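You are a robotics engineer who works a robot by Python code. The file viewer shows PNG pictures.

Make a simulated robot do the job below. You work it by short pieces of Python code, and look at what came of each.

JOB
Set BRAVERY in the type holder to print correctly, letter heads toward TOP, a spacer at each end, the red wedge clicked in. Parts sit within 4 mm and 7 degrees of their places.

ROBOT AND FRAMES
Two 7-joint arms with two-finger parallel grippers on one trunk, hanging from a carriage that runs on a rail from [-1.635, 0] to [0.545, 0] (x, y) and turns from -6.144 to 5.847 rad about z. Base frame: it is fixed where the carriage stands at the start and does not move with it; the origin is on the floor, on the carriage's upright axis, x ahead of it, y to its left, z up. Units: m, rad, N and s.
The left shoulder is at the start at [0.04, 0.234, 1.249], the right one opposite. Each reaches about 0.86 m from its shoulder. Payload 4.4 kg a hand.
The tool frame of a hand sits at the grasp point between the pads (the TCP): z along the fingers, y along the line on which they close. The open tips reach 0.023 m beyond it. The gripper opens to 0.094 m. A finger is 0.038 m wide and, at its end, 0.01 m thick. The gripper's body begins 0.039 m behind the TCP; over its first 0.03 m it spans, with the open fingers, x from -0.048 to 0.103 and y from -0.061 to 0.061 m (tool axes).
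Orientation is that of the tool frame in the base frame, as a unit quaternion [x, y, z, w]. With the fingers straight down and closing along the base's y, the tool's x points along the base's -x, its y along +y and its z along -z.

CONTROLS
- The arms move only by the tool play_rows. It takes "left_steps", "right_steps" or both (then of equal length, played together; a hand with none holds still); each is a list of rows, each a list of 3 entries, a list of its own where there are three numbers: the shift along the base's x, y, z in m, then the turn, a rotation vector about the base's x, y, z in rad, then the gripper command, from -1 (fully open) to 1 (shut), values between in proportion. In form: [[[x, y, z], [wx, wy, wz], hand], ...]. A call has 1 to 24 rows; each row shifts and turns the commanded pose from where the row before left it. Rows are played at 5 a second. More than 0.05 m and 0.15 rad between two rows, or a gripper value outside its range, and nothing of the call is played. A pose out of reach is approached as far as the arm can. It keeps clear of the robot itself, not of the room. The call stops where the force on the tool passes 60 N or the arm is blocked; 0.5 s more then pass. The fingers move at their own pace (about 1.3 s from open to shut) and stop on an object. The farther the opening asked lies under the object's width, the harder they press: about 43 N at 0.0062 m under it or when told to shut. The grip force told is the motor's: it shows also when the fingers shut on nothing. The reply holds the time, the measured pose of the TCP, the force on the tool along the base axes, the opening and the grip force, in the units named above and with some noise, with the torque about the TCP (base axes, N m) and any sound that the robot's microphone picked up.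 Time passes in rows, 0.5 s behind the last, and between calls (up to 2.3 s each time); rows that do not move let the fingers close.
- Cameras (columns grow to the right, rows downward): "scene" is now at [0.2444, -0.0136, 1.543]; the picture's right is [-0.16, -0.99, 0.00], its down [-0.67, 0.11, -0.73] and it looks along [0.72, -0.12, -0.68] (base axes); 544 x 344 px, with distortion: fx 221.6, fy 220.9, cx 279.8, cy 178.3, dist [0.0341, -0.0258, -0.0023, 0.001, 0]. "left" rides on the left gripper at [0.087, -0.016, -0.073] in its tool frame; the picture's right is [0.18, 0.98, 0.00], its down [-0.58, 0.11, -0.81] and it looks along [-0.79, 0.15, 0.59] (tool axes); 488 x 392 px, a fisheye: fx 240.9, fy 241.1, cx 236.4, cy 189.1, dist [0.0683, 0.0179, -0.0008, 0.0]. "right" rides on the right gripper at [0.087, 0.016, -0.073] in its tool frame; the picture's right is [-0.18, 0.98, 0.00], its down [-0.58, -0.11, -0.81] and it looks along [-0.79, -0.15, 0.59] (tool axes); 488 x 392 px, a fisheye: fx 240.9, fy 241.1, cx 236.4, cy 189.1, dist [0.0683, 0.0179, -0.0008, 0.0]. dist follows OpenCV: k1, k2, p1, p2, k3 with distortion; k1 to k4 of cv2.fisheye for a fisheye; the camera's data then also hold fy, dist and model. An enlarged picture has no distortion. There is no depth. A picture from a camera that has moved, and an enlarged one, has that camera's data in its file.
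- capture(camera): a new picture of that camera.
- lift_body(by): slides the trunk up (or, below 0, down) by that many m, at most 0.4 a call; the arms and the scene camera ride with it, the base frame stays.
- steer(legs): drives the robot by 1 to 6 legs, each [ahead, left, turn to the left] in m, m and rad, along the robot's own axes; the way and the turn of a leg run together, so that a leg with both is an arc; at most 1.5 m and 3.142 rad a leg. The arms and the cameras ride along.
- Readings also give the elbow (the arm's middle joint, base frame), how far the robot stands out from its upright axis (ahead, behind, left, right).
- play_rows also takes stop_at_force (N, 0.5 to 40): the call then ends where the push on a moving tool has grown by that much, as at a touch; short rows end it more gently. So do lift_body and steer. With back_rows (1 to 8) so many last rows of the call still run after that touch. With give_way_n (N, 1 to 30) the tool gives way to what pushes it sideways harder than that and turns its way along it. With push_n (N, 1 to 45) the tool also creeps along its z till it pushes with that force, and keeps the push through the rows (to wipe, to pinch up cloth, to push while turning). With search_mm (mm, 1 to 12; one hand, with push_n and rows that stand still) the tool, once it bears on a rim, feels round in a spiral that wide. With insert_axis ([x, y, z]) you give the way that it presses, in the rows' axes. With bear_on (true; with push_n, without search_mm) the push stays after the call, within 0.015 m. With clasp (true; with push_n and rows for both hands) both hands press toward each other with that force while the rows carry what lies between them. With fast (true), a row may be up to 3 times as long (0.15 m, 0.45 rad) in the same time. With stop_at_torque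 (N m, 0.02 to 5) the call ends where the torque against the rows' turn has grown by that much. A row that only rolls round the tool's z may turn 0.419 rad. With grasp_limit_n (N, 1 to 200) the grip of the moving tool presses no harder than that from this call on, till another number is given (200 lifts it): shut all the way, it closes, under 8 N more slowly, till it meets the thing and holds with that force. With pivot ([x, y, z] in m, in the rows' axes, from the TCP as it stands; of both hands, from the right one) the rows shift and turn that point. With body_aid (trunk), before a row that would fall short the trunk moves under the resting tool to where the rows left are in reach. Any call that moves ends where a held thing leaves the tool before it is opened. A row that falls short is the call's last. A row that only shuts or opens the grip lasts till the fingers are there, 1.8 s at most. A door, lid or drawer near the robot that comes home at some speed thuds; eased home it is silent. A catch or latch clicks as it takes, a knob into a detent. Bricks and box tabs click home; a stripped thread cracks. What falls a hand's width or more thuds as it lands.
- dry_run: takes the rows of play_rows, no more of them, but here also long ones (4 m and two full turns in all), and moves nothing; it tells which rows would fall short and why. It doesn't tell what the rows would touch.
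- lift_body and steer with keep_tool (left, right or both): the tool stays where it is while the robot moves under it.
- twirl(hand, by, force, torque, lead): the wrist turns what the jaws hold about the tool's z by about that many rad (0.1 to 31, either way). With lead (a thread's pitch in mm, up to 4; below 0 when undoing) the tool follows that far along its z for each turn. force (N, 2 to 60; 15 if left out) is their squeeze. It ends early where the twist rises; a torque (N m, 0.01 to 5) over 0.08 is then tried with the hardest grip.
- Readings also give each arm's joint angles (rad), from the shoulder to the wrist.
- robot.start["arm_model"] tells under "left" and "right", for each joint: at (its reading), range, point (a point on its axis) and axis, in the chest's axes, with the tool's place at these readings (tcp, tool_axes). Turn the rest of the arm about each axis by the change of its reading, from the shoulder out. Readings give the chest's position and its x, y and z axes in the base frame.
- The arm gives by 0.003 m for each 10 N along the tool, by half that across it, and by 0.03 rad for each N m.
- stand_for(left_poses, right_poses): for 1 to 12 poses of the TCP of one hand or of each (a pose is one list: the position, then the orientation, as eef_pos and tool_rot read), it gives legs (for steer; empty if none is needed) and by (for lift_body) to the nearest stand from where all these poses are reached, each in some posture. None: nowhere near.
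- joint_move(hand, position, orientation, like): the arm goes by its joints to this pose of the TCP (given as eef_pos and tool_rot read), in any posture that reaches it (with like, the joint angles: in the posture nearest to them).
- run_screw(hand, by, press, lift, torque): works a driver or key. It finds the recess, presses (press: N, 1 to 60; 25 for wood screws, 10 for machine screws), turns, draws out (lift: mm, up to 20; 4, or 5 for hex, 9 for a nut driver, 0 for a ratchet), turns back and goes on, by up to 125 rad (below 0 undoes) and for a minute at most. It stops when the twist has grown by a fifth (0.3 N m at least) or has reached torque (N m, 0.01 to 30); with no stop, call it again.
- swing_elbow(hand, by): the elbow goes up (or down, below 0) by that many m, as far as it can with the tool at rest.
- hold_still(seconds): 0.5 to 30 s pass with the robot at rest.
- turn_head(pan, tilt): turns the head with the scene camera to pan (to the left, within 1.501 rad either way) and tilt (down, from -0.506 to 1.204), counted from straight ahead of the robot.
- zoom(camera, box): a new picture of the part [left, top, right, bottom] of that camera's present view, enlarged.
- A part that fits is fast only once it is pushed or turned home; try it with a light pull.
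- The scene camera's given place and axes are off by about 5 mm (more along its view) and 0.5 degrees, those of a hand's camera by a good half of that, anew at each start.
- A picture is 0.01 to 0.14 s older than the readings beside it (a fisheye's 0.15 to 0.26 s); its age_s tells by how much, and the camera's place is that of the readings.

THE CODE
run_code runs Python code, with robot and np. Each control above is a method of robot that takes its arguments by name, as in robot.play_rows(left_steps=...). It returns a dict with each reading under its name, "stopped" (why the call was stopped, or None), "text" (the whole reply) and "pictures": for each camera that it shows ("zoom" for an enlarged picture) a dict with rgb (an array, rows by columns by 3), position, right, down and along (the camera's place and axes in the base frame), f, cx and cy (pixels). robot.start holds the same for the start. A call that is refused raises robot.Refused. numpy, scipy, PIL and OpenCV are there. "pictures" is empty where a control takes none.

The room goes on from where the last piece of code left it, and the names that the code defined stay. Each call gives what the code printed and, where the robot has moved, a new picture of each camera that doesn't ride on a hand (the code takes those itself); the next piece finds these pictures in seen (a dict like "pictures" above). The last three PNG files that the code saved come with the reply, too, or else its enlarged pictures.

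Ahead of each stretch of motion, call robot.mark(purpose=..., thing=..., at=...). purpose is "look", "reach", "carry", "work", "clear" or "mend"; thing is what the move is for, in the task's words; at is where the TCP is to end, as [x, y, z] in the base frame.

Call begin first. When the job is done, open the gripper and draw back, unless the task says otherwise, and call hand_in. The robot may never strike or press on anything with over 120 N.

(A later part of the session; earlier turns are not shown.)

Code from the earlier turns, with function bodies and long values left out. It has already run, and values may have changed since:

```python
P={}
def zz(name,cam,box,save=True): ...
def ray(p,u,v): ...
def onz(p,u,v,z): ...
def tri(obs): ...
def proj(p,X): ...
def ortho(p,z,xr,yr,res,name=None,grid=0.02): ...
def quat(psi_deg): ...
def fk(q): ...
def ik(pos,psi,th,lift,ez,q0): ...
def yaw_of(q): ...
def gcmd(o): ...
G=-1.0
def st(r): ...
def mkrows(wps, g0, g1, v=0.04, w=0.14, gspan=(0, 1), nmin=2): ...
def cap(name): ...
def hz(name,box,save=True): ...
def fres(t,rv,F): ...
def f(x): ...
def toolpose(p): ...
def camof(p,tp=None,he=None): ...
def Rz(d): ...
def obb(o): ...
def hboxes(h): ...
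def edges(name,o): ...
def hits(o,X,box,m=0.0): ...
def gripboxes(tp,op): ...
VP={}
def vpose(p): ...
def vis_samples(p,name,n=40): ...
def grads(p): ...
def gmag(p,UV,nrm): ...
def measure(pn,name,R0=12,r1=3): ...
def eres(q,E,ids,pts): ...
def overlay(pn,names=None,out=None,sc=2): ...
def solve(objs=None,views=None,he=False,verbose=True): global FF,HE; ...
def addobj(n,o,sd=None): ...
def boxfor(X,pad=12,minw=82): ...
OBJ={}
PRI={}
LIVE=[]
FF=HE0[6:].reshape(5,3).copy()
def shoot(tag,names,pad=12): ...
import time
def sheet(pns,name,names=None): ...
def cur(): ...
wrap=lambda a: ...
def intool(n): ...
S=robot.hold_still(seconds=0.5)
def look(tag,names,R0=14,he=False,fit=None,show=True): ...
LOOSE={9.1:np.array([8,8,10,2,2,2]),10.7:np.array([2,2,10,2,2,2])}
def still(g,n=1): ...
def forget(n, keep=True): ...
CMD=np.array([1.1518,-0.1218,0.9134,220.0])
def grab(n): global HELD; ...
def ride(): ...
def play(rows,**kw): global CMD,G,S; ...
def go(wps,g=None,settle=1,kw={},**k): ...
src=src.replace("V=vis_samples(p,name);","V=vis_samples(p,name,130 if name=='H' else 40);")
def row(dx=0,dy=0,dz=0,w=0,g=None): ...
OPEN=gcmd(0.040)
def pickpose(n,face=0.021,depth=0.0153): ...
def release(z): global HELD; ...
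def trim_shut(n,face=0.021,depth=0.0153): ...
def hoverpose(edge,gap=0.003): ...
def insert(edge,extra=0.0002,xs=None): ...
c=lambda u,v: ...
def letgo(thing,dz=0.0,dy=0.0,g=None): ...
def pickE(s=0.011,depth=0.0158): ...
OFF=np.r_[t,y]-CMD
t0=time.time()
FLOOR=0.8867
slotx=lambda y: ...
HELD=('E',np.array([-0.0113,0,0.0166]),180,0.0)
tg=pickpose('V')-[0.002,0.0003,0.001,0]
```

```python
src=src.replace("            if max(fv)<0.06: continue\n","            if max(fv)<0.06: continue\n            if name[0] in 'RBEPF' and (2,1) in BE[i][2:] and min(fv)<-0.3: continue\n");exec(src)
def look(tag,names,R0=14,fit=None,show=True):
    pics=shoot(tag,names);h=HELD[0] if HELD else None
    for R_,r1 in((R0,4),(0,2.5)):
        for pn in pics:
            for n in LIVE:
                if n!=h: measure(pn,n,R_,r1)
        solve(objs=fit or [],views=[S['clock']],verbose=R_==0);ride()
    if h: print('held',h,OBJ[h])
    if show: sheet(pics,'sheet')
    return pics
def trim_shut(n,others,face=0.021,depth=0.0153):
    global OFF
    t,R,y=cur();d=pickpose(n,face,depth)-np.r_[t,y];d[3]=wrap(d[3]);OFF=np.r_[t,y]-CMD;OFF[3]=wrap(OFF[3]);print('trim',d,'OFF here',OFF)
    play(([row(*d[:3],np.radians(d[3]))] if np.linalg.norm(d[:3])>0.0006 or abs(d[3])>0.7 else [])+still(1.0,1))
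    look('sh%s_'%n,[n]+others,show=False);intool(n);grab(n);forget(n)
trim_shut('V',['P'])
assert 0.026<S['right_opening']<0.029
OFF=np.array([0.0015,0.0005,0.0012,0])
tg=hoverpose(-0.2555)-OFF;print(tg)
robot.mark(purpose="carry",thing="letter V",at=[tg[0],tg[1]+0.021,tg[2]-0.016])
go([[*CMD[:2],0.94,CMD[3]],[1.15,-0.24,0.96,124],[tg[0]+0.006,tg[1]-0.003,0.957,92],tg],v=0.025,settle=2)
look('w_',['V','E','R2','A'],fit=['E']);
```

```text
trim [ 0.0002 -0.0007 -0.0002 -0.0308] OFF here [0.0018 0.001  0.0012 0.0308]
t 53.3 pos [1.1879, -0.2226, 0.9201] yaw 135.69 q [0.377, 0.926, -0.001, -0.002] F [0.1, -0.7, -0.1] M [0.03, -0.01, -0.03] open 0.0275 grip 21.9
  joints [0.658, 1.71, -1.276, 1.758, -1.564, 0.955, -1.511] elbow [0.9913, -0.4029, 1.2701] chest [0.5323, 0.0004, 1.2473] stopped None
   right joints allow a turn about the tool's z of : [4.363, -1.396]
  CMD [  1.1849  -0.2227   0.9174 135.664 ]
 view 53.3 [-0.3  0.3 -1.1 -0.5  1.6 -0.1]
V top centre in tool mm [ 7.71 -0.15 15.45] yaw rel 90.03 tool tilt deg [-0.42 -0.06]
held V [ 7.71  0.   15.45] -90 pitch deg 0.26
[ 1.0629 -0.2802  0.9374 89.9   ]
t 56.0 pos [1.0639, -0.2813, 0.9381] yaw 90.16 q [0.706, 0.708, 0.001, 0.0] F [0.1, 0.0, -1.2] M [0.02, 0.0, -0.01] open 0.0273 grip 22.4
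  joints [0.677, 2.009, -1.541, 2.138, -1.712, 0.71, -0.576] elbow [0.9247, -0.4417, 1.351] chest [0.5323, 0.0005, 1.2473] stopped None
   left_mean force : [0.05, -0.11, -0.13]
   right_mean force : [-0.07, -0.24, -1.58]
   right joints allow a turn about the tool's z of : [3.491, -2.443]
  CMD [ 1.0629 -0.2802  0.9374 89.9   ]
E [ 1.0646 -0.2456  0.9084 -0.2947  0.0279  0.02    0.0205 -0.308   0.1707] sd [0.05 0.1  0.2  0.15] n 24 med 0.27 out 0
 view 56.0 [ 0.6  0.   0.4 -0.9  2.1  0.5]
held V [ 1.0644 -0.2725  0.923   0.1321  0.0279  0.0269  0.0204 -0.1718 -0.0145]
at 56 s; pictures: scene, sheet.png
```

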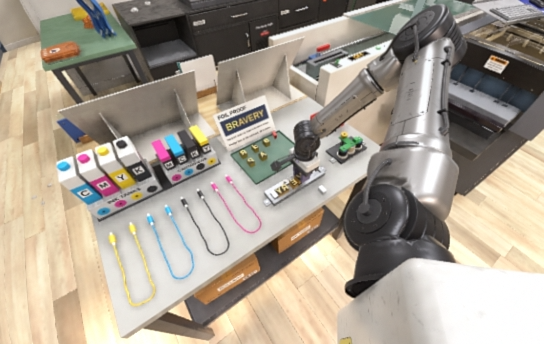

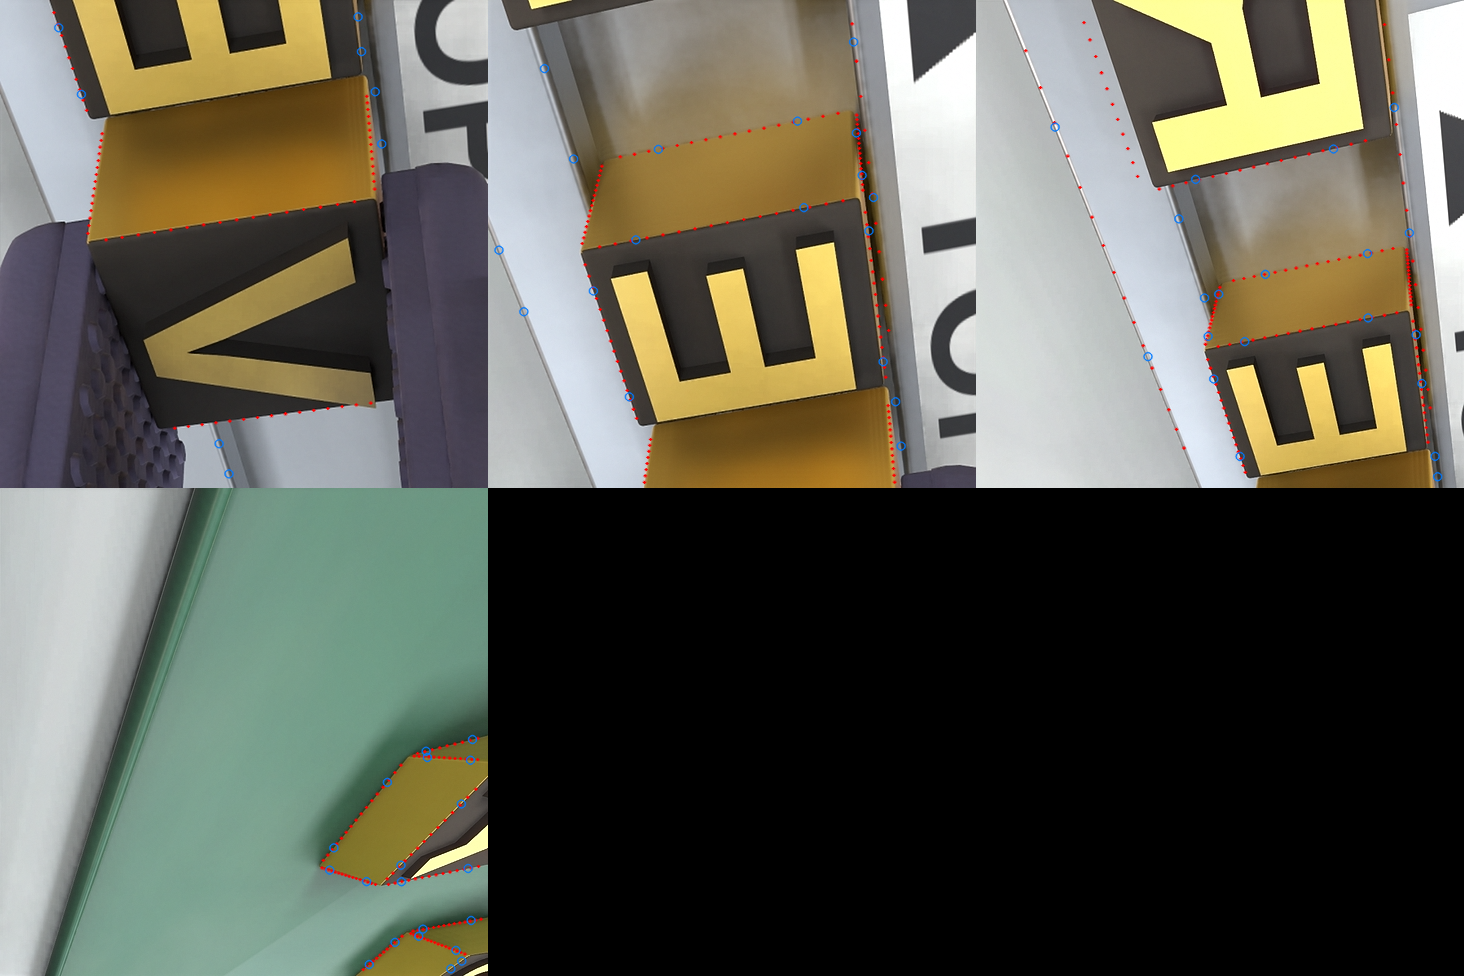

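```python
def setplaced(n,y,x=None):
    forget(n,False);o=OBJ[n];o[:4]=[slotx(y) if x is None else x,y,FLOOR+o[6],-0.15];o[7:]=0;PRI[n]=(o.copy(),np.array([.0006,.002,.0002,1.5,2e-5,2e-5,2e-5,.05,.05]))
setplaced('R2',-0.2058,1.0646)
insert(-0.2373,xs=1.0645);setplaced('E',-0.2273)
look('x_',['V','E','R2','A'],fit=['E','R2']);
```

```text
OFF here [ 0.0016 -0.      0.0011  0.2321]
dx,dy,dz,w 6.871311371781097e-05 0.021910086932834326 -0.015523571085875765 -0.0028360544272759683
t 58.2 pos [1.0645, -0.2593, 0.9242] yaw 89.68 q [0.709, 0.705, -0.001, 0.002] F [-1.4, -1.3, -1.2] M [-0.08, 0.02, 0.0] open 0.0273 grip 21.9
  joints [0.672, 1.943, -1.524, 2.143, -1.782, 0.737, -0.466] elbow [0.9396, -0.4316, 1.3328] chest [0.5321, -0.0, 1.2473] stopped None
   right joints allow a turn about the tool's z of : [3.491, -2.618]
  CMD [ 1.0629 -0.2583  0.9218 89.7375]
E [ 1.0644 -0.2273  0.9076 -0.4363  0.028   0.02    0.0205  0.0002  0.0077] sd [0.04 2.   0.13 0.19] n 12 med 0.18 out 0
R2 [ 1.0649 -0.2053  0.9072 -0.4141  0.0281  0.023   0.0205  0.0001  0.0045] sd [0.04 0.58 0.13 0.18] n 10 med 0.04 out 0
 view 58.2 [ 0.5 -1.5 -0.3  0.4  0.8 -1.2]
held V [ 1.0647 -0.2524  0.9092 -0.4547  0.0279  0.0269  0.0204 -0.4141 -0.0027]
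at 58 s; pictures: scene, sheet.png
```

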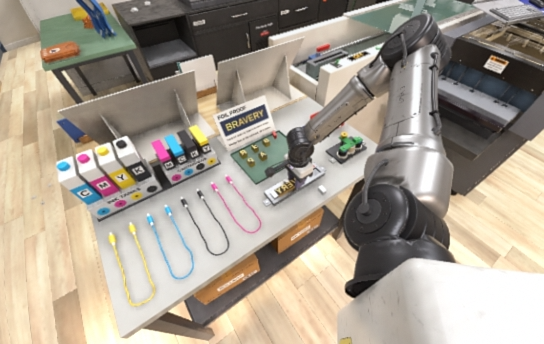

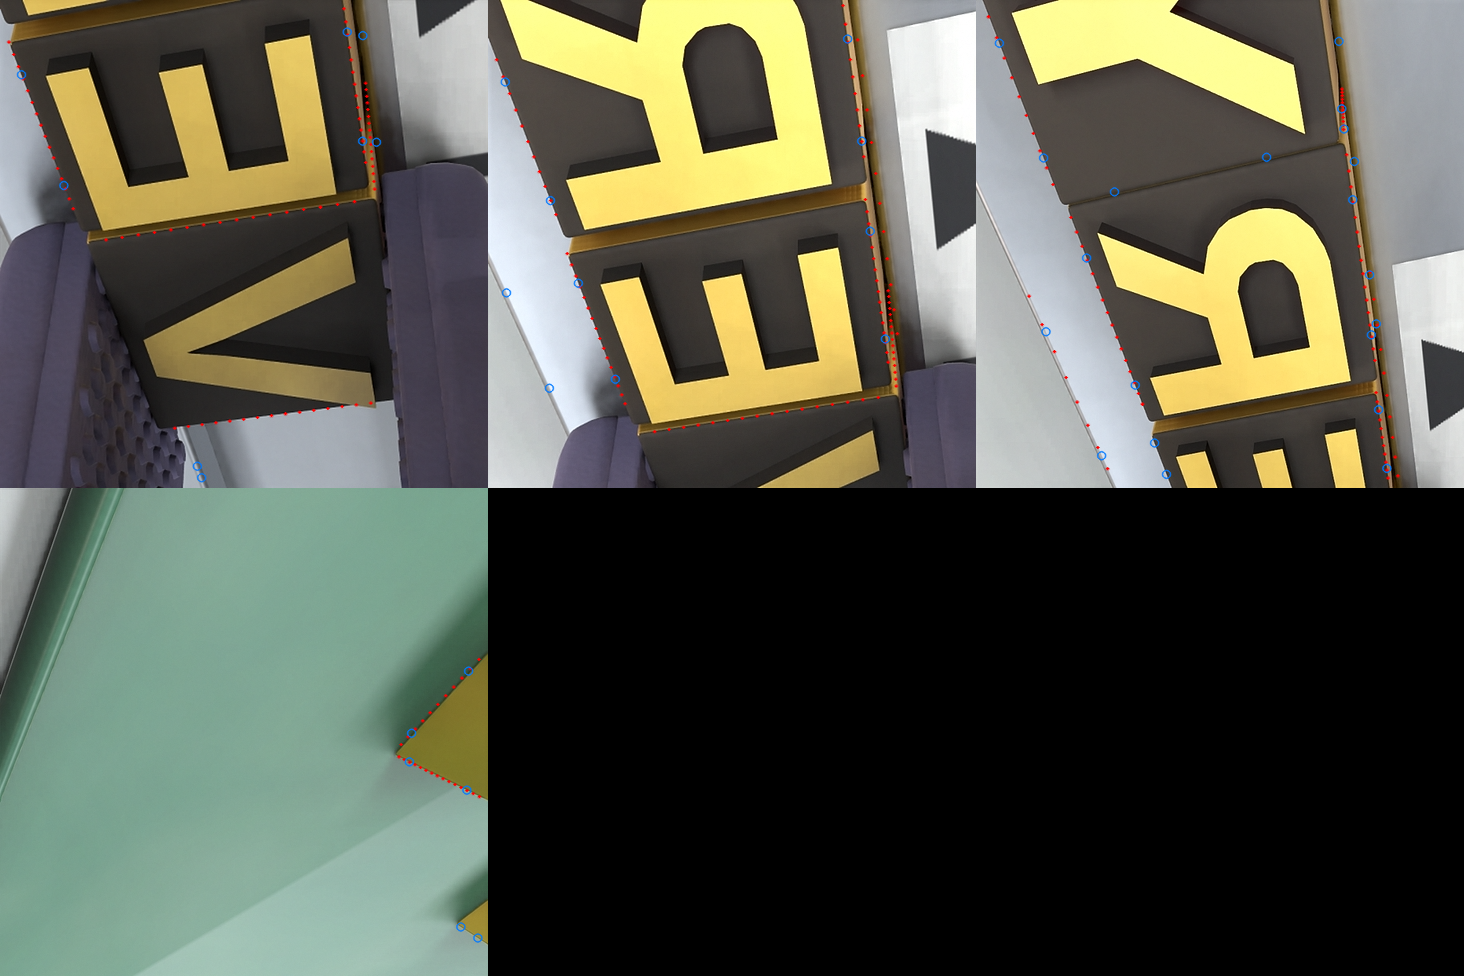

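```python
def letgo(thing,dz=0.0,dy=0.0,g=None):
    n=HELD[0];robot.mark(purpose="clear",thing=thing,at=[CMD[0],CMD[1],0.945]);release(FLOOR)
    g=OPEN if g is None else g
    play(([row(0,dy,dz),row()] if dz or dy else [])+[row(g=g)])
letgo("letter V",dz=-0.0012,dy=0.001);setplaced('V',-0.2508);setplaced('E',-0.2273)
tg=pickpose('A')-[0.0018,0.0003,0.0005,0];print(tg)
robot.mark(purpose="reach",thing="letter A",at=tg[:3].tolist())
def reach(tg,v=0.03):
    m=(CMD+tg)/2;go([[*CMD[:2],0.943,CMD[3]],[m[0],m[1],0.96,m[3]],[*tg[:2],0.943,tg[3]],tg],v=v,settle=2)
reach(tg)
look('y_',['A','P','R1'],R0=20);intool('A')
```

```text
t 59.4 pos [1.0639, -0.257, 0.9225] yaw 89.68 q [0.709, 0.705, -0.002, 0.0] F [0.5, -0.6, -0.5] M [0.03, -0.02, 0.0] open 0.0406 grip 0.1
  joints [0.672, 1.936, -1.524, 2.142, -1.791, 0.738, -0.457] elbow [0.9413, -0.4331, 1.3298] chest [0.5323, 0.0002, 1.2473] stopped None
   left_mean force : [-0.07, 0.31, 0.23]
   right_mean force : [-0.61, -1.9, 0.68]
   right joints allow a turn about the tool's z of : [3.491, -2.618]
  CMD [ 1.0629 -0.2573  0.9206 89.7375]
[ 1.2463 -0.2437  0.9181 91.3639]
t 61.8 pos [1.2482, -0.2428, 0.9224] yaw 91.46 q [0.698, 0.716, 0.001, -0.001] F [0.0, -0.1, -0.2] M [0.01, -0.02, 0.04] open 0.0406 grip 0.0
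  joints [0.693, 1.632, -1.239, 1.504, -1.473, 1.03, -0.946] elbow [1.0046, -0.3897, 1.2492] chest [0.5323, 0.0004, 1.2473] stopped None
   left_mean force : [0.21, -0.74, -0.16]
   right_mean force : [0.16, -0.07, -0.07]
   right joints allow a turn about the tool's z of : [3.84, -1.92]
  CMD [ 1.2463 -0.2437  0.9181 91.3639]
 view 61.8 [-0.   0.3 -0.9  1.3 -0.3  0.9]
A top centre in tool mm [ 6.69  0.22 18.37] yaw rel 90.12 tool tilt deg [0.02 0.27]
at 62 s; pictures: scene, sheet.png
```

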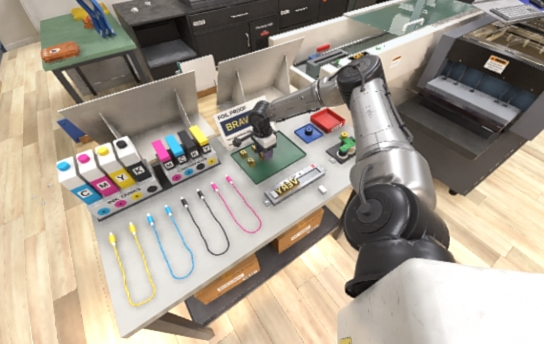

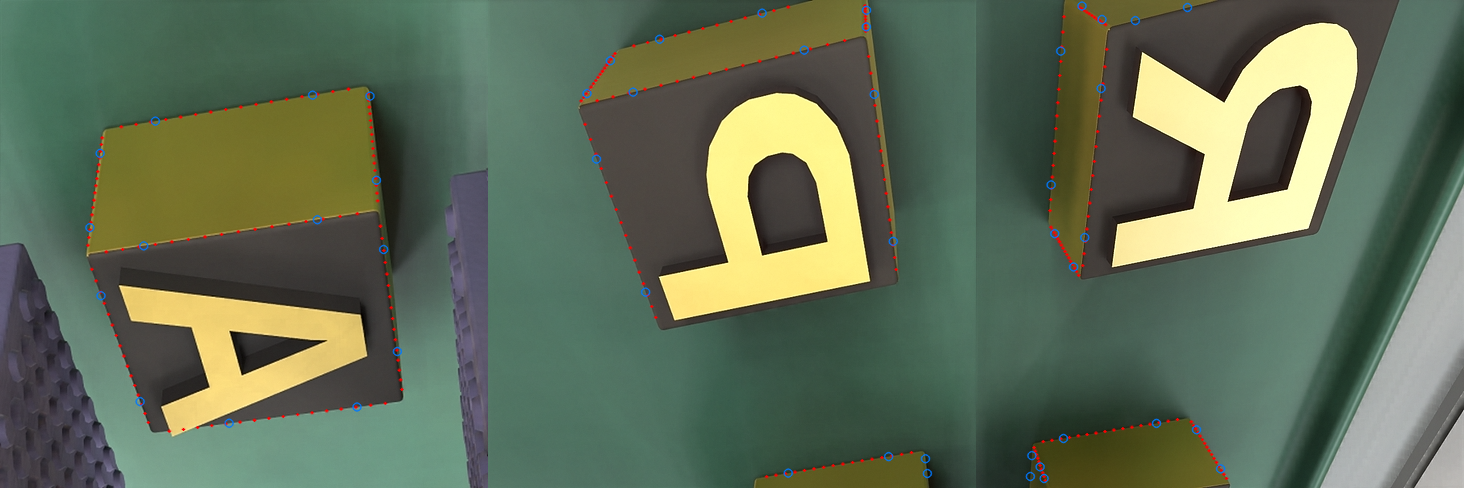

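```python
trim_shut('A',['P','R1'])
assert 0.026<S['right_opening']<0.029
def carry(thing,edge,v=0.03):
    tg=hoverpose(edge)-OFF;print(tg)
    robot.mark(purpose="carry",thing=thing,at=[tg[0]+OFF[0],tg[1]+0.003,tg[2]+OFF[2]-0.016])
    a=CMD+0.2*(tg-CMD);b=CMD+0.93*(tg-CMD);z=-OFF[2]
    go([[*CMD[:2],0.947+z,CMD[3]],[a[0],a[1],0.968+z,a[3]],[b[0],tg[1]-0.002,0.96+z,b[3]],tg],v=v,settle=2)
carry("letter A",-0.2643)
look('z_',['A','V','E'],fit=['V','E']);
```

```text
trim [ 0.0003 -0.0018 -0.003  -0.1231] OFF here [0.0015 0.0021 0.0035 0.1231]
t 62.9 pos [1.2482, -0.245, 0.9178] yaw 90.97 q [0.701, 0.713, 0.001, -0.002] F [-0.3, -0.2, -0.2] M [0.0, 0.0, 0.01] open 0.0274 grip 21.3
  joints [0.686, 1.627, -1.244, 1.497, -1.47, 1.019, -0.942] elbow [1.0061, -0.3856, 1.2477] chest [0.5323, 0.0005, 1.2473] stopped None
   right joints allow a turn about the tool's z of : [3.84, -1.92]
  CMD [ 1.2465 -0.2455  0.9151 91.2408]
 view 62.9 [ 0.2 -0.3 -0.6  0.4 -0.1 -1.6]
A top centre in tool mm [ 9.18  0.14 13.88] yaw rel 89.52 tool tilt deg [-0.1   0.25]
held A [ 9.18  0.   13.88] -90 pitch deg 0.26
[ 1.0628 -0.291   0.9335 89.7769]
t 65.6 pos [1.0642, -0.2903, 0.9376] yaw 90.00 q [0.707, 0.707, 0.001, -0.004] F [-0.1, 0.4, -1.4] M [0.02, 0.02, 0.02] open 0.0273 grip 25.2
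  joints [0.675, 2.018, -1.564, 2.119, -1.682, 0.686, -0.621] elbow [0.921, -0.4409, 1.3517] chest [0.5323, 0.0005, 1.2476] stopped None
   left_mean force : [-0.06, 0.75, 0.11]
   right_mean force : [-0.32, 0.14, -1.75]
   right joints allow a turn about the tool's z of : [3.665, -2.443]
  CMD [ 1.0628 -0.291   0.9335 89.7769]
V [ 1.0645 -0.2517  0.9072 -0.3422  0.0279  0.0269  0.0204  0.0021 -0.0001] sd [0.03 0.49 0.13 0.11] n 20 med 0.14 out 1
E [ 1.0641 -0.2273  0.9072 -0.2393  0.028   0.02    0.0205  0.0002 -0.0005] sd [0.04 2.   0.14 0.22] n 8 med 0.02 out 0
 view 65.6 [-0.6  0.1 -0.5 -0.4  0.2 -0.9]
held A [ 1.0633 -0.2809  0.9224 -0.1003  0.0279  0.0249  0.0204  0.0908  0.2072]
at 66 s; pictures: scene, sheet.png
```

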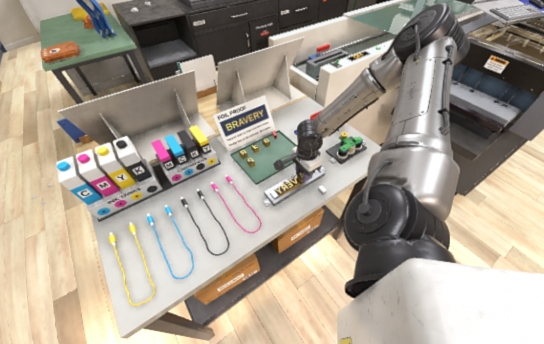

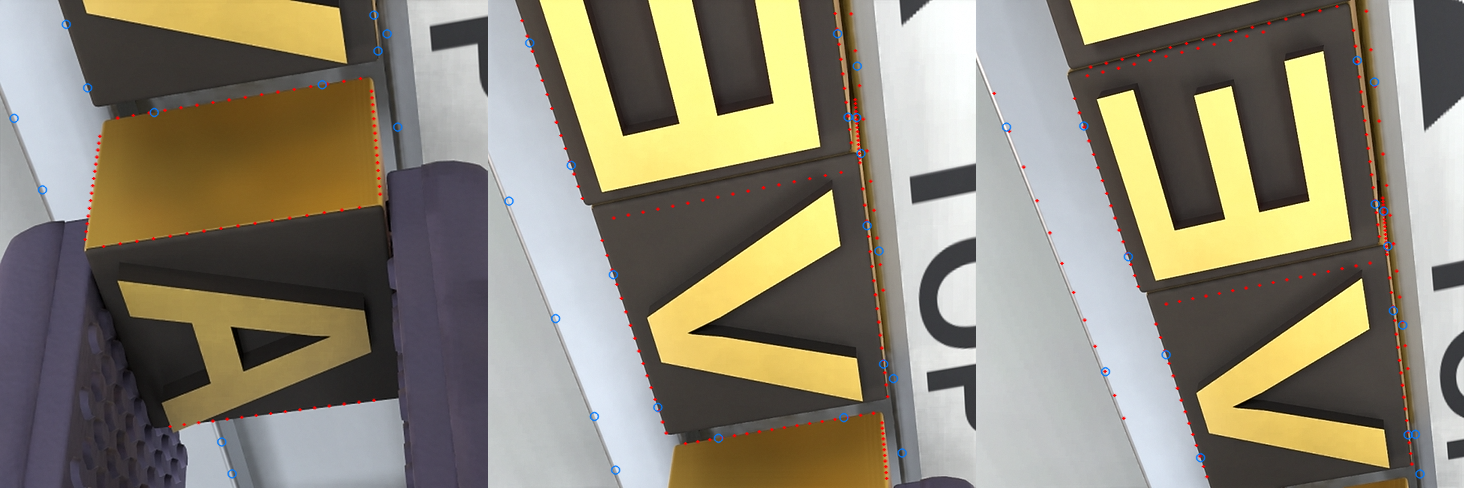

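```python
setplaced('V',-0.2508,1.0645);setplaced('E',-0.2273,1.0641)
insert(-0.2643,xs=1.0643)
look('aa_',['A','V','E']);
```

```text
OFF here [0.0006 0.0009 0.0027 0.1228]
dx,dy,dz,w 0.0009369712813882547 0.0043535843747824704 -0.014838881581721086 4.142096279658186e-06
t 66.8 pos [1.0657, -0.2904, 0.9302] yaw 90.00 q [0.707, 0.707, 0.001, -0.003] F [-1.3, -0.5, -0.9] M [-0.05, -0.01, 0.03] open 0.0273 grip 25.7
  joints [0.67, 2.0, -1.571, 2.108, -1.696, 0.677, -0.611] elbow [0.9269, -0.4372, 1.3485] chest [0.5323, 0.0005, 1.2476] stopped stopped in row 4 (right hand): the force on the tool changed by as much as was asked; the commanded pose now lies on the row's line, as far along as the tool got
   right joints allow a turn about the tool's z of : [3.665, -2.443]
   stopped in row 4 (right hand) : the force on the tool changed by as much as was asked; the commanded pose now lies on the row's line, as far along as the tool got
STOPPED clock: 66.8
left_eef_pos: [0.8904, 0.4556, 1.23]
left_tool_rot: [-0.387, 0.922, 0.0, 0.0]
left_contact_force: [0.2, 0.2, 0.3]
left_moment: [-0.02, 0.03, 0.01]
left_opening: 0.0938
left_grip_force: 0.0
left_joint angles: [1.553, 0.276, -1.114, 1.381, 1.461, -2.011, 1.077]
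left_elbow: [0.5958, 0.5087, 1.256]
right_eef_pos: [1.0657, -0.2904, 0.9302]
right_tool_rot: [0.707, 0.707, 0.001, -0.003]
right_contact_force: [-1.3, -0.5, -0.9]
right_moment: [-0.05, -0.01, 0.03]
right_opening: 0.0273
right_grip_force: 25.7
right_joint angles: [0.67, 2.0, -1.571, 2.108, -1.696, 0.677, -0.611]
right_elbow: [0.9269, -0.4372, 1.3485]
right joints allow a turn about the tool's z of: [3.665, -2.443]
trunk travel left (down, up): [-0.385, 0.385]
robot x, y, heading: [0.5335, -0.0021, 0.797]
stands out: [0.628, 0.113, 0.391, 0.656]
chest position: [0.5323, 0.0005, 1.2476]
chest axes: [[0.6998, 0.7143, 0.0], [-0.7143, 0.6998, 0.0001], [0.0001, -0.0001, 1.0]]
head pan, tilt: [-1.421, 0.901]
stopped in row 4 (right hand): the force on the tool changed by as much as was asked; the commanded pose now lies on the row's line, as far along as the tool got
  CMD [ 1.0638 -0.2866  0.9186 89.7771]
 view 66.8 [-0.9 -0.2 -0.7 -1.5 -0.4 -0.3]
held A [ 1.0644 -0.2807  0.9152  0.0069  0.0279  0.0249  0.0204 -0.0805  0.1147]
at 67 s; pictures: scene, sheet.png
```

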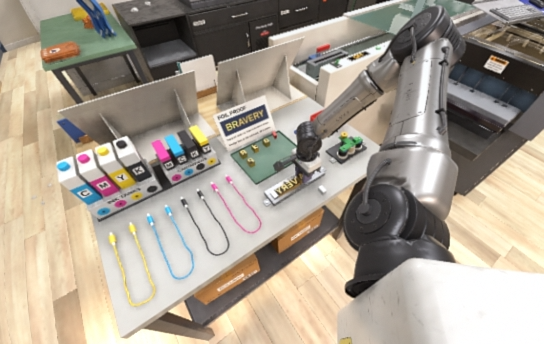

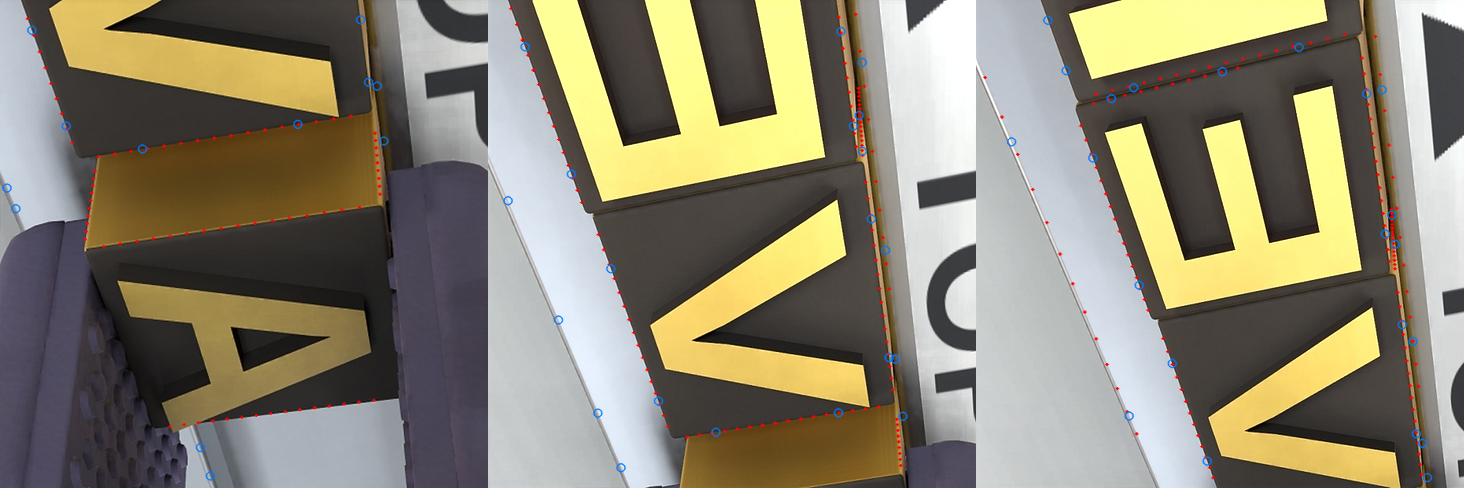

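```python
t,R,y=cur();CMD=np.r_[t,y]
play([row(-0.0003,0,-0.003),row(0,0.001,-0.004),row(0,0.0032,-0.001)]+still(G,1),stop_at_force=8)
look('ab_',['A','V','E']);
```

```text
t 67.8 pos [1.0652, -0.2864, 0.9219] yaw 90.00 q [0.707, 0.707, 0.001, -0.003] F [-0.1, 1.3, -0.2] M [-0.01, 0.02, 0.0] open 0.0273 grip 25.6
  joints [0.667, 1.977, -1.576, 2.101, -1.723, 0.67, -0.583] elbow [0.9298, -0.4376, 1.3418] chest [0.5322, 0.0006, 1.2476] stopped None
   right joints allow a turn about the tool's z of : [3.491, -2.443]
  CMD [ 1.0642 -0.2858  0.9211 90.0069]
 view 67.8 [-0.2 -0.4 -0.2 -0.3  0.8 -2.1]
held A [ 1.0645 -0.2773  0.9076 -0.1085  0.0279  0.0249  0.0204  0.0071  0.1897]
at 68 s; pictures: scene, sheet.png
```

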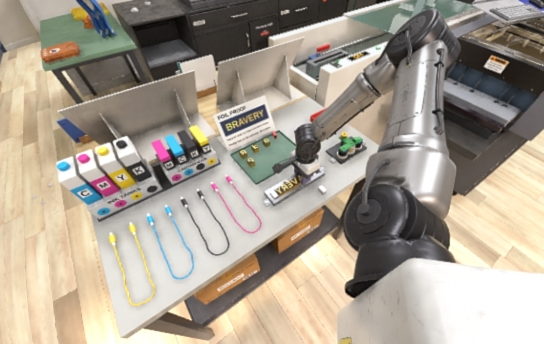

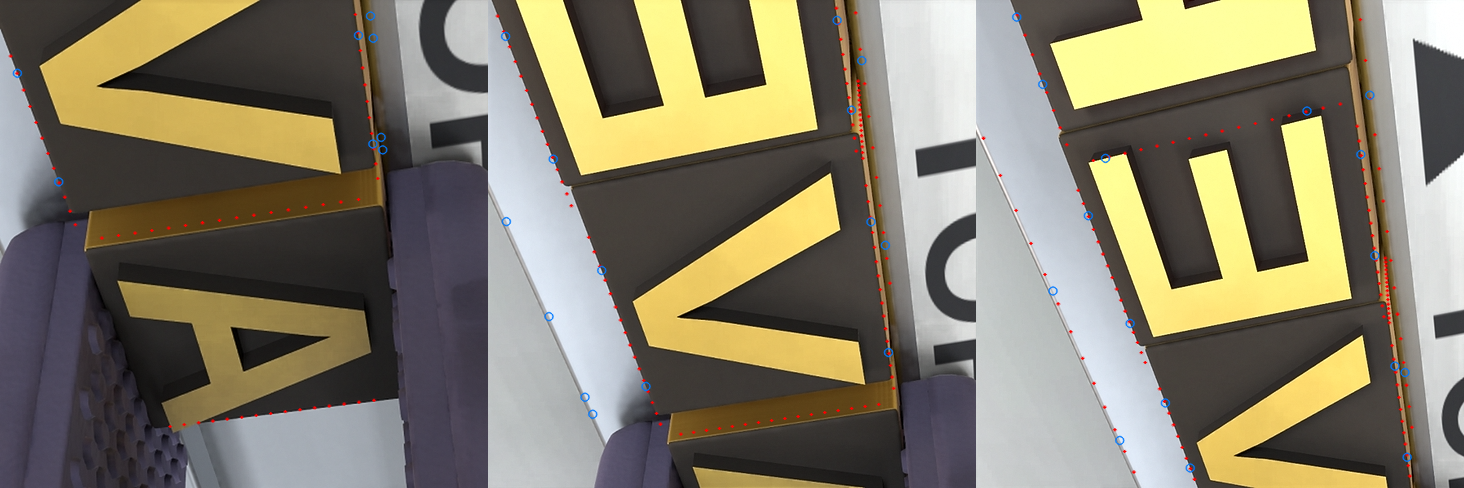

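```python
print(tri([('c3c',760,677),('a2',109,306)]),tri([('c3c',848,704),('a2',44,312)]),tri([('c3c',795,538),('a2',140,432)]),onz(P['c3c'],418,213,0.882))
print(OBJ['R1'],OBJ['B'],OBJ['W'])
```

```text
(array([ 1.3435, -0.07  ,  1.0011]), [0.0014, 0.0014]) (array([ 1.3341, -0.0402,  1.0054]), [0.0013, 0.0013]) (array([ 1.3239, -0.0791,  0.9476]), [0.0012, 0.0012]) [ 1.3214 -0.0851  0.882 ]
[ 1.3028 -0.1774  0.9033  1.3323  0.0279  0.0229  0.0205] [ 1.3052 -0.2896  0.9034  1.2003  0.0278  0.0219  0.0204] [  1.3245  -0.3463   0.9035 -15.6164   0.0273   0.0117   0.024 ]
at 68 s; pictures: none, as the robot has not moved
```

```python
letgo("letter A",dz=-0.0004,dy=0.0005);setplaced('A',-0.2768)
SIDE=-1   # camera on the -y side from here on
def pickpose(n,face=0.021,depth=0.0153):
    o=OBJ[n];a=np.radians(o[3]+90);off=face-o[5]/2
    return np.array([o[0]-off*np.cos(a),o[1]-off*np.sin(a),o[2]+depth,o[3]+90*SIDE])
t,R,y=cur();CMD=np.r_[t,y]
tg=pickpose('R1');hv=tg+[0,0,0.026,0];print(tg)
robot.mark(purpose="reach",thing="letter R",at=tg[:3].tolist())
rows=[row(dz=0.008),row(dz=0.014)];d=hv-CMD;n=22
wv=np.ones(n);wv[0]=0.55;wv[-1]=0.55;wv*=np.radians(d[3])/wv.sum()
u=np.linspace(0,1,n+1);sxy=(1-np.cos(np.pi*u))/2;zz_=0.018*np.sin(np.pi*u)**0.7*(u<1)+(d[2]-0.022)*u
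rows+=[row(d[0]*a,d[1]*a,b,w) for a,b,w in zip(np.diff(sxy),np.diff(zz_),wv)]
print(np.abs(wv).max());dr=robot.dry_run(right_steps=rows);print(dr['text']);assert 'every row' in dr['text']
play(rows);LOOSE[S['clock']]=np.array([4,4,8,3,3,20]);cap('ac0');
```

```text
t 69.3 pos [1.0653, -0.286, 0.9218] yaw 90.00 q [0.707, 0.707, 0.001, -0.003] F [0.7, -0.7, 0.6] M [-0.01, 0.0, 0.01] open 0.0404 grip 0.0
  joints [0.665, 1.977, -1.576, 2.101, -1.723, 0.67, -0.581] elbow [0.9321, -0.4368, 1.3395] chest [0.5323, 0.0004, 1.2476] stopped None
   left_mean force : [-0.03, 0.13, -0.25]
   right_mean force : [-0.62, -0.31, -0.22]
   right joints allow a turn about the tool's z of : [3.491, -2.443]
  CMD [ 1.0642 -0.2853  0.9207 90.0069]
[  1.303   -0.187    0.9186 -88.6677]
0.14780306224298406
every row is in reach
t 74.5 pos [1.3025, -0.1893, 0.9431] yaw -89.35 q [0.711, -0.703, 0.002, 0.001] F [0.5, -0.1, -0.5] M [-0.02, -0.01, 0.03] open 0.0404 grip 0.1
  joints [0.773, 1.447, -1.075, 1.314, -1.585, 1.264, 2.199] elbow [1.0351, -0.3493, 1.2076] chest [0.5325, -0.0005, 1.2478] stopped None
   right joints allow a turn about the tool's z of : [0.698, -5.061]
  CMD [  1.303   -0.187    0.9446 -88.6677]
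at 75 s; pictures: scene, ac0.png
```

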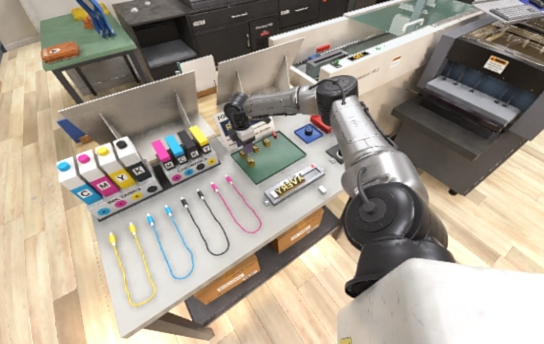

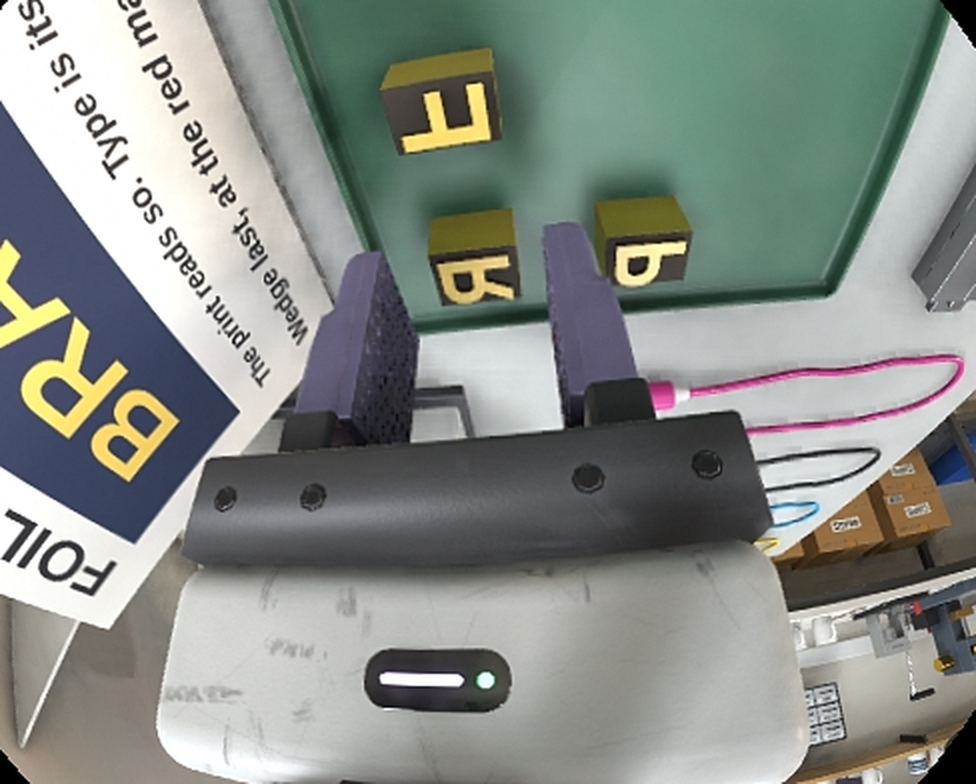

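```python
t,R,y=cur();CMD=np.r_[t,y]
go([tg],v=0.02,settle=2)
look('ad_',['R1','P','F'],R0=20);solve(objs=['R1'],views=[S['clock']]);intool('R1')
```

```text
t 75.8 pos [1.3031, -0.1876, 0.9191] yaw -88.14 q [0.719, -0.696, 0.0, 0.002] F [-0.2, -0.2, -0.8] M [0.0, -0.02, 0.02] open 0.0404 grip 0.1
  joints [0.745, 1.414, -1.089, 1.279, -1.588, 1.218, 2.171] elbow [1.0404, -0.3407, 1.1931] chest [0.5326, -0.0005, 1.2478] stopped None
   left_mean force : [-0.06, 0.16, -0.06]
   right_mean force : [0.4, 0.25, -0.19]
   right joints allow a turn about the tool's z of : [0.698, -5.061]
  CMD [  1.303   -0.187    0.9186 -88.6677]
 view 75.8 [ 0.5 -0.3 -0.4 -0.6 -1.   0.2]
R1 [ 1.3026 -0.1774  0.9034  1.3035  0.0277  0.0229  0.0204] sd [0.03 0.02 0.04 0.1 ] n 106 med 0.14 out 3
 view 75.8 [ 0.4 -0.3 -0.4 -0.1 -1.   0.8]
R1 top centre in tool mm [-10.6    0.01  15.59] yaw rel -89.40 tool tilt deg [-0.14 -0.2 ]
at 76 s; pictures: scene, sheet.png
```

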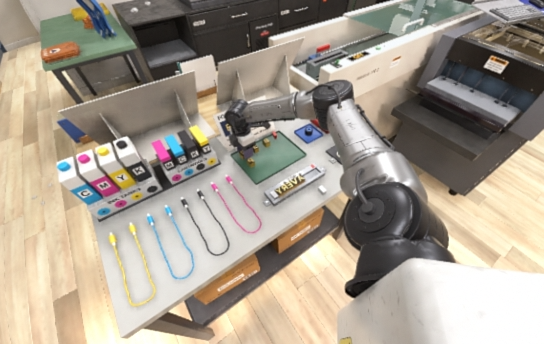

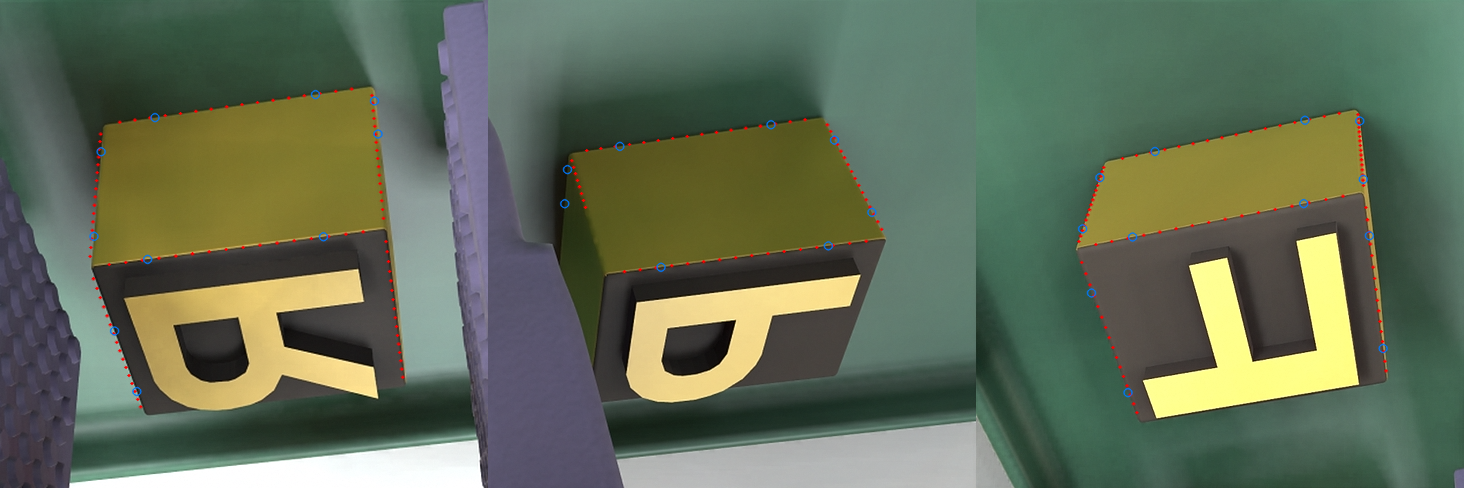

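```python
def shoot(tag,names,pad=12):
    out=[]
    for i,n in enumerate(names):
        nm=tag+(n if isinstance(n,str) else str(i));hz(nm,boxfor(edges(n,OBJ[n]),pad) if isinstance(n,str) else n,False);out.append(nm)
    return out
def hoverpose(edge,gap=0.0025):
    n,l,rel,_=HELD;o=OBJ[n];yc=edge-gap-o[5]/2
    return np.array([slotx(yc),yc-SIDE*l[0],FLOOR+0.015+o[6]+l[2],90*SIDE-0.1])
trim_shut('R1',['P','F'],face=0.0215)
assert 0.026<S['right_opening']<0.029
OFF=np.array([0.0003,0.0005,0.001,0.3])
carry("letter R",-0.2893)
look('ae_',['R1',[165,0,295,130],[195,125,285,215]]);overlay('ae_1');
```

```text
trim [-0.0002  0.0005 -0.0003 -0.5957] OFF here [ 0.     -0.001   0.0003  0.5669]
t 77.1 pos [1.3015, -0.1855, 0.918] yaw -89.03 q [0.713, -0.701, 0.001, 0.002] F [-0.2, 0.1, 0.3] M [0.04, 0.03, 0.01] open 0.0276 grip 21.7
  joints [0.745, 1.412, -1.087, 1.281, -1.59, 1.22, 2.192] elbow [1.0404, -0.3407, 1.1931] chest [0.5325, -0.0006, 1.2478] stopped None
   right joints allow a turn about the tool's z of : [0.698, -5.061]
  CMD [  1.3028  -0.1865   0.9183 -89.2634]
 view 77.1 [ 1.2 -0.7  0.2  0.1 -0.8  6.1]
R1 top centre in tool mm [-8.95 -0.05 15.63] yaw rel -90.05 tool tilt deg [-0.08 -0.24]
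held R1 [-8.95  0.   15.63] 90 pitch deg 0.23
[  1.064   -0.3127   0.9368 -90.4   ]
t 80.2 pos [1.0621, -0.3117, 0.9367] yaw -89.84 q [0.708, -0.706, 0.0, 0.001] F [0.8, 0.1, -0.2] M [0.0, 0.02, -0.01] open 0.0272 grip 21.2
  joints [0.693, 2.047, -1.611, 2.096, -1.653, 0.66, 2.445] elbow [0.9127, -0.4421, 1.3595] chest [0.5325, -0.0005, 1.2478] stopped None
   left_mean force : [0.11, 0.42, -0.07]
   right_mean force : [0.24, -0.1, -1.44]
   right joints allow a turn about the tool's z of : [0.524, -5.411]
  CMD [  1.064   -0.3127   0.9368 -90.4   ]
 view 80.2 [ 0.3 -1.1 -1.  -0.1  0.5 -1.3]
held R1 [ 1.0626 -0.3039  0.9205  0.0299  0.0277  0.0229  0.0204  0.1947  0.0953]
at 80 s; pictures: scene, sheet.png, ov_ae_1.png
```

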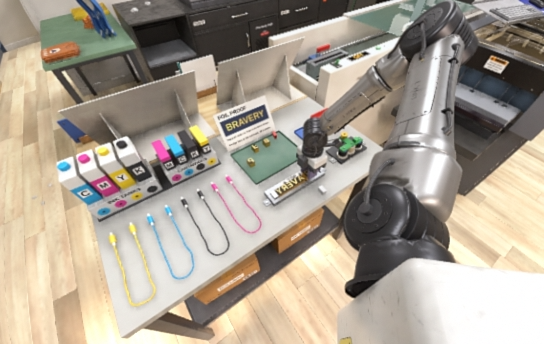

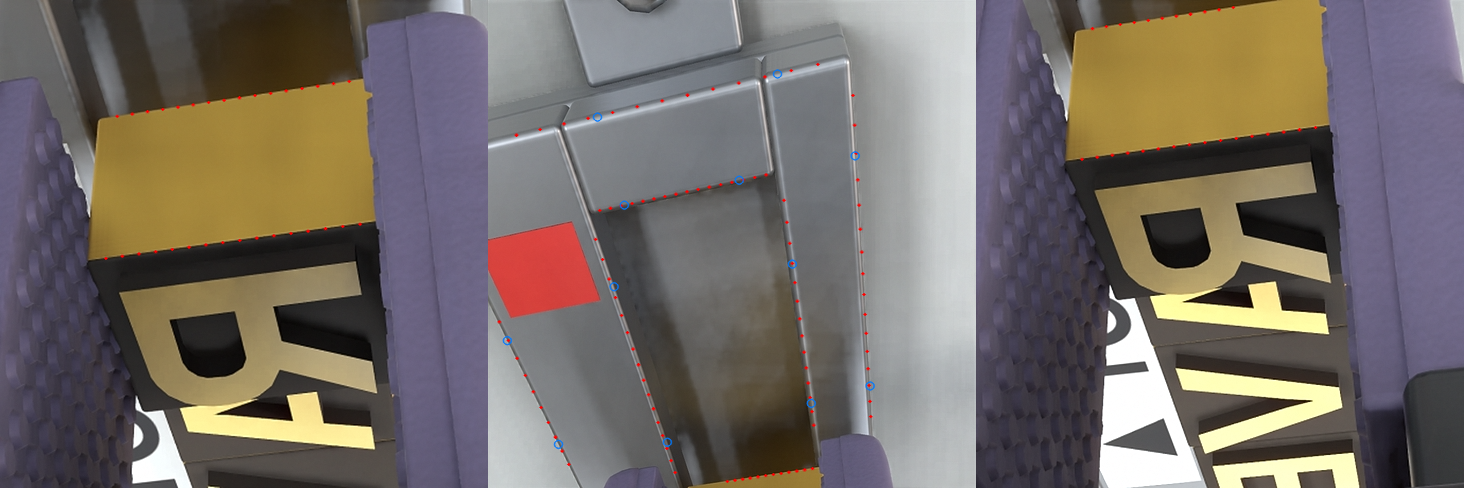

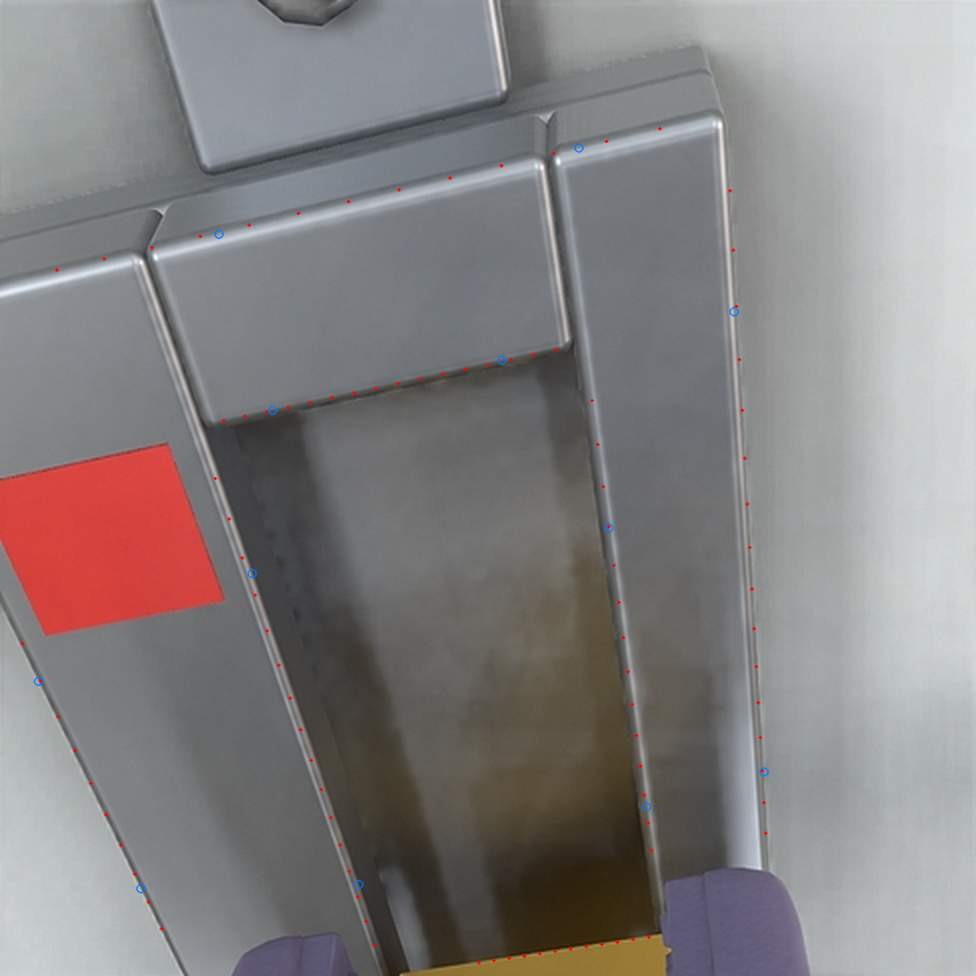

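```python
def insert(edge,extra=0.0003,xs=None):
    n=HELD[0];o=OBJ[n];t,R,y=cur();print('OFF here',np.r_[t,y]-CMD)
    dx=(slotx(o[1]) if xs is None else xs)-o[0];dz=FLOOR-(o[2]-o[6]);dy=edge-(o[1]+o[5]/2)+extra
    print('dx,dy,dz',dx,dy,dz);a=min(dy*0.3,0.001)
    play([row(dx,0,dz*0.08),row(dz=dz*0.17),row(dz=dz*0.33),row(0,a,dz*0.33),row(0,dy-a,dz*0.09)]+still(G,2),stop_at_force=8)
insert(-0.2893)
look('af_',['R1',[165,0,295,130],[195,125,285,215]]);
```

```text
OFF here [-0.0014 -0.0002 -0.0007  0.4299]
dx,dy,dz 0.0017395065495511286 0.003477146657209251 -0.013324270943911531
t 81.6 pos [1.0654, -0.3109, 0.9305] yaw -89.92 q [0.708, -0.707, -0.002, 0.0] F [-1.5, 0.2, -0.9] M [0.03, 0.05, 0.02] open 0.0272 grip 21.8
  joints [0.689, 2.028, -1.614, 2.079, -1.653, 0.654, 2.445] elbow [0.9164, -0.4442, 1.3518] chest [0.5323, -0.0005, 1.2478] stopped stopped in row 4 (right hand): the force on the tool changed by as much as was asked; the commanded pose now lies on the row's line, as far along as the tool got
   right joints allow a turn about the tool's z of : [0.524, -5.411]
   stopped in row 4 (right hand) : the force on the tool changed by as much as was asked; the commanded pose now lies on the row's line, as far along as the tool got
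STOPPED clock: 81.6
left_eef_pos: [0.8902, 0.4557, 1.2299]
left_tool_rot: [-0.387, 0.922, 0.0, 0.0]
left_contact_force: [0.3, 0.9, -0.3]
left_moment: [0.0, 0.01, 0.02]
left_opening: 0.0938
left_grip_force: 0.1
left_joint angles: [1.552, 0.276, -1.114, 1.381, 1.461, -2.011, 1.077]
left_elbow: [0.5992, 0.5064, 1.2553]
right_eef_pos: [1.0654, -0.3109, 0.9305]
right_tool_rot: [0.708, -0.707, -0.002, 0.0]
right_contact_force: [-1.5, 0.2, -0.9]
right_moment: [0.03, 0.05, 0.02]
right_opening: 0.0272
right_grip_force: 21.8
right_joint angles: [0.689, 2.028, -1.614, 2.079, -1.653, 0.654, 2.445]
right_elbow: [0.9164, -0.4442, 1.3518]
right joints allow a turn about the tool's z of: [0.524, -5.411]
trunk travel left (down, up): [-0.385, 0.385]
robot x, y, heading: [0.5334, -0.0021, 0.797]
stands out: [0.628, 0.123, 0.391, 0.671]
chest position: [0.5323, -0.0005, 1.2478]
chest axes: [[0.6998, 0.7143, -0.0001], [-0.7143, 0.6998, 0.0003], [0.0003, -0.0001, 1.0]]
head pan, tilt: [-1.421, 0.901]
stopped in row 4 (right hand): the force on the tool changed by as much as was asked; the commanded pose now lies on the row's line, as far along as the tool got
  CMD [  1.0657  -0.3092   0.9234 -90.4   ]
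 view 81.6 [-0.4 -0.8 -0.6 -0.1  0.7 -1.4]
held R1 [ 1.065  -0.3032  0.9147  0.0082  0.0277  0.0229  0.0204  0.3036  0.2157]
at 82 s; pictures: scene, sheet.png
```

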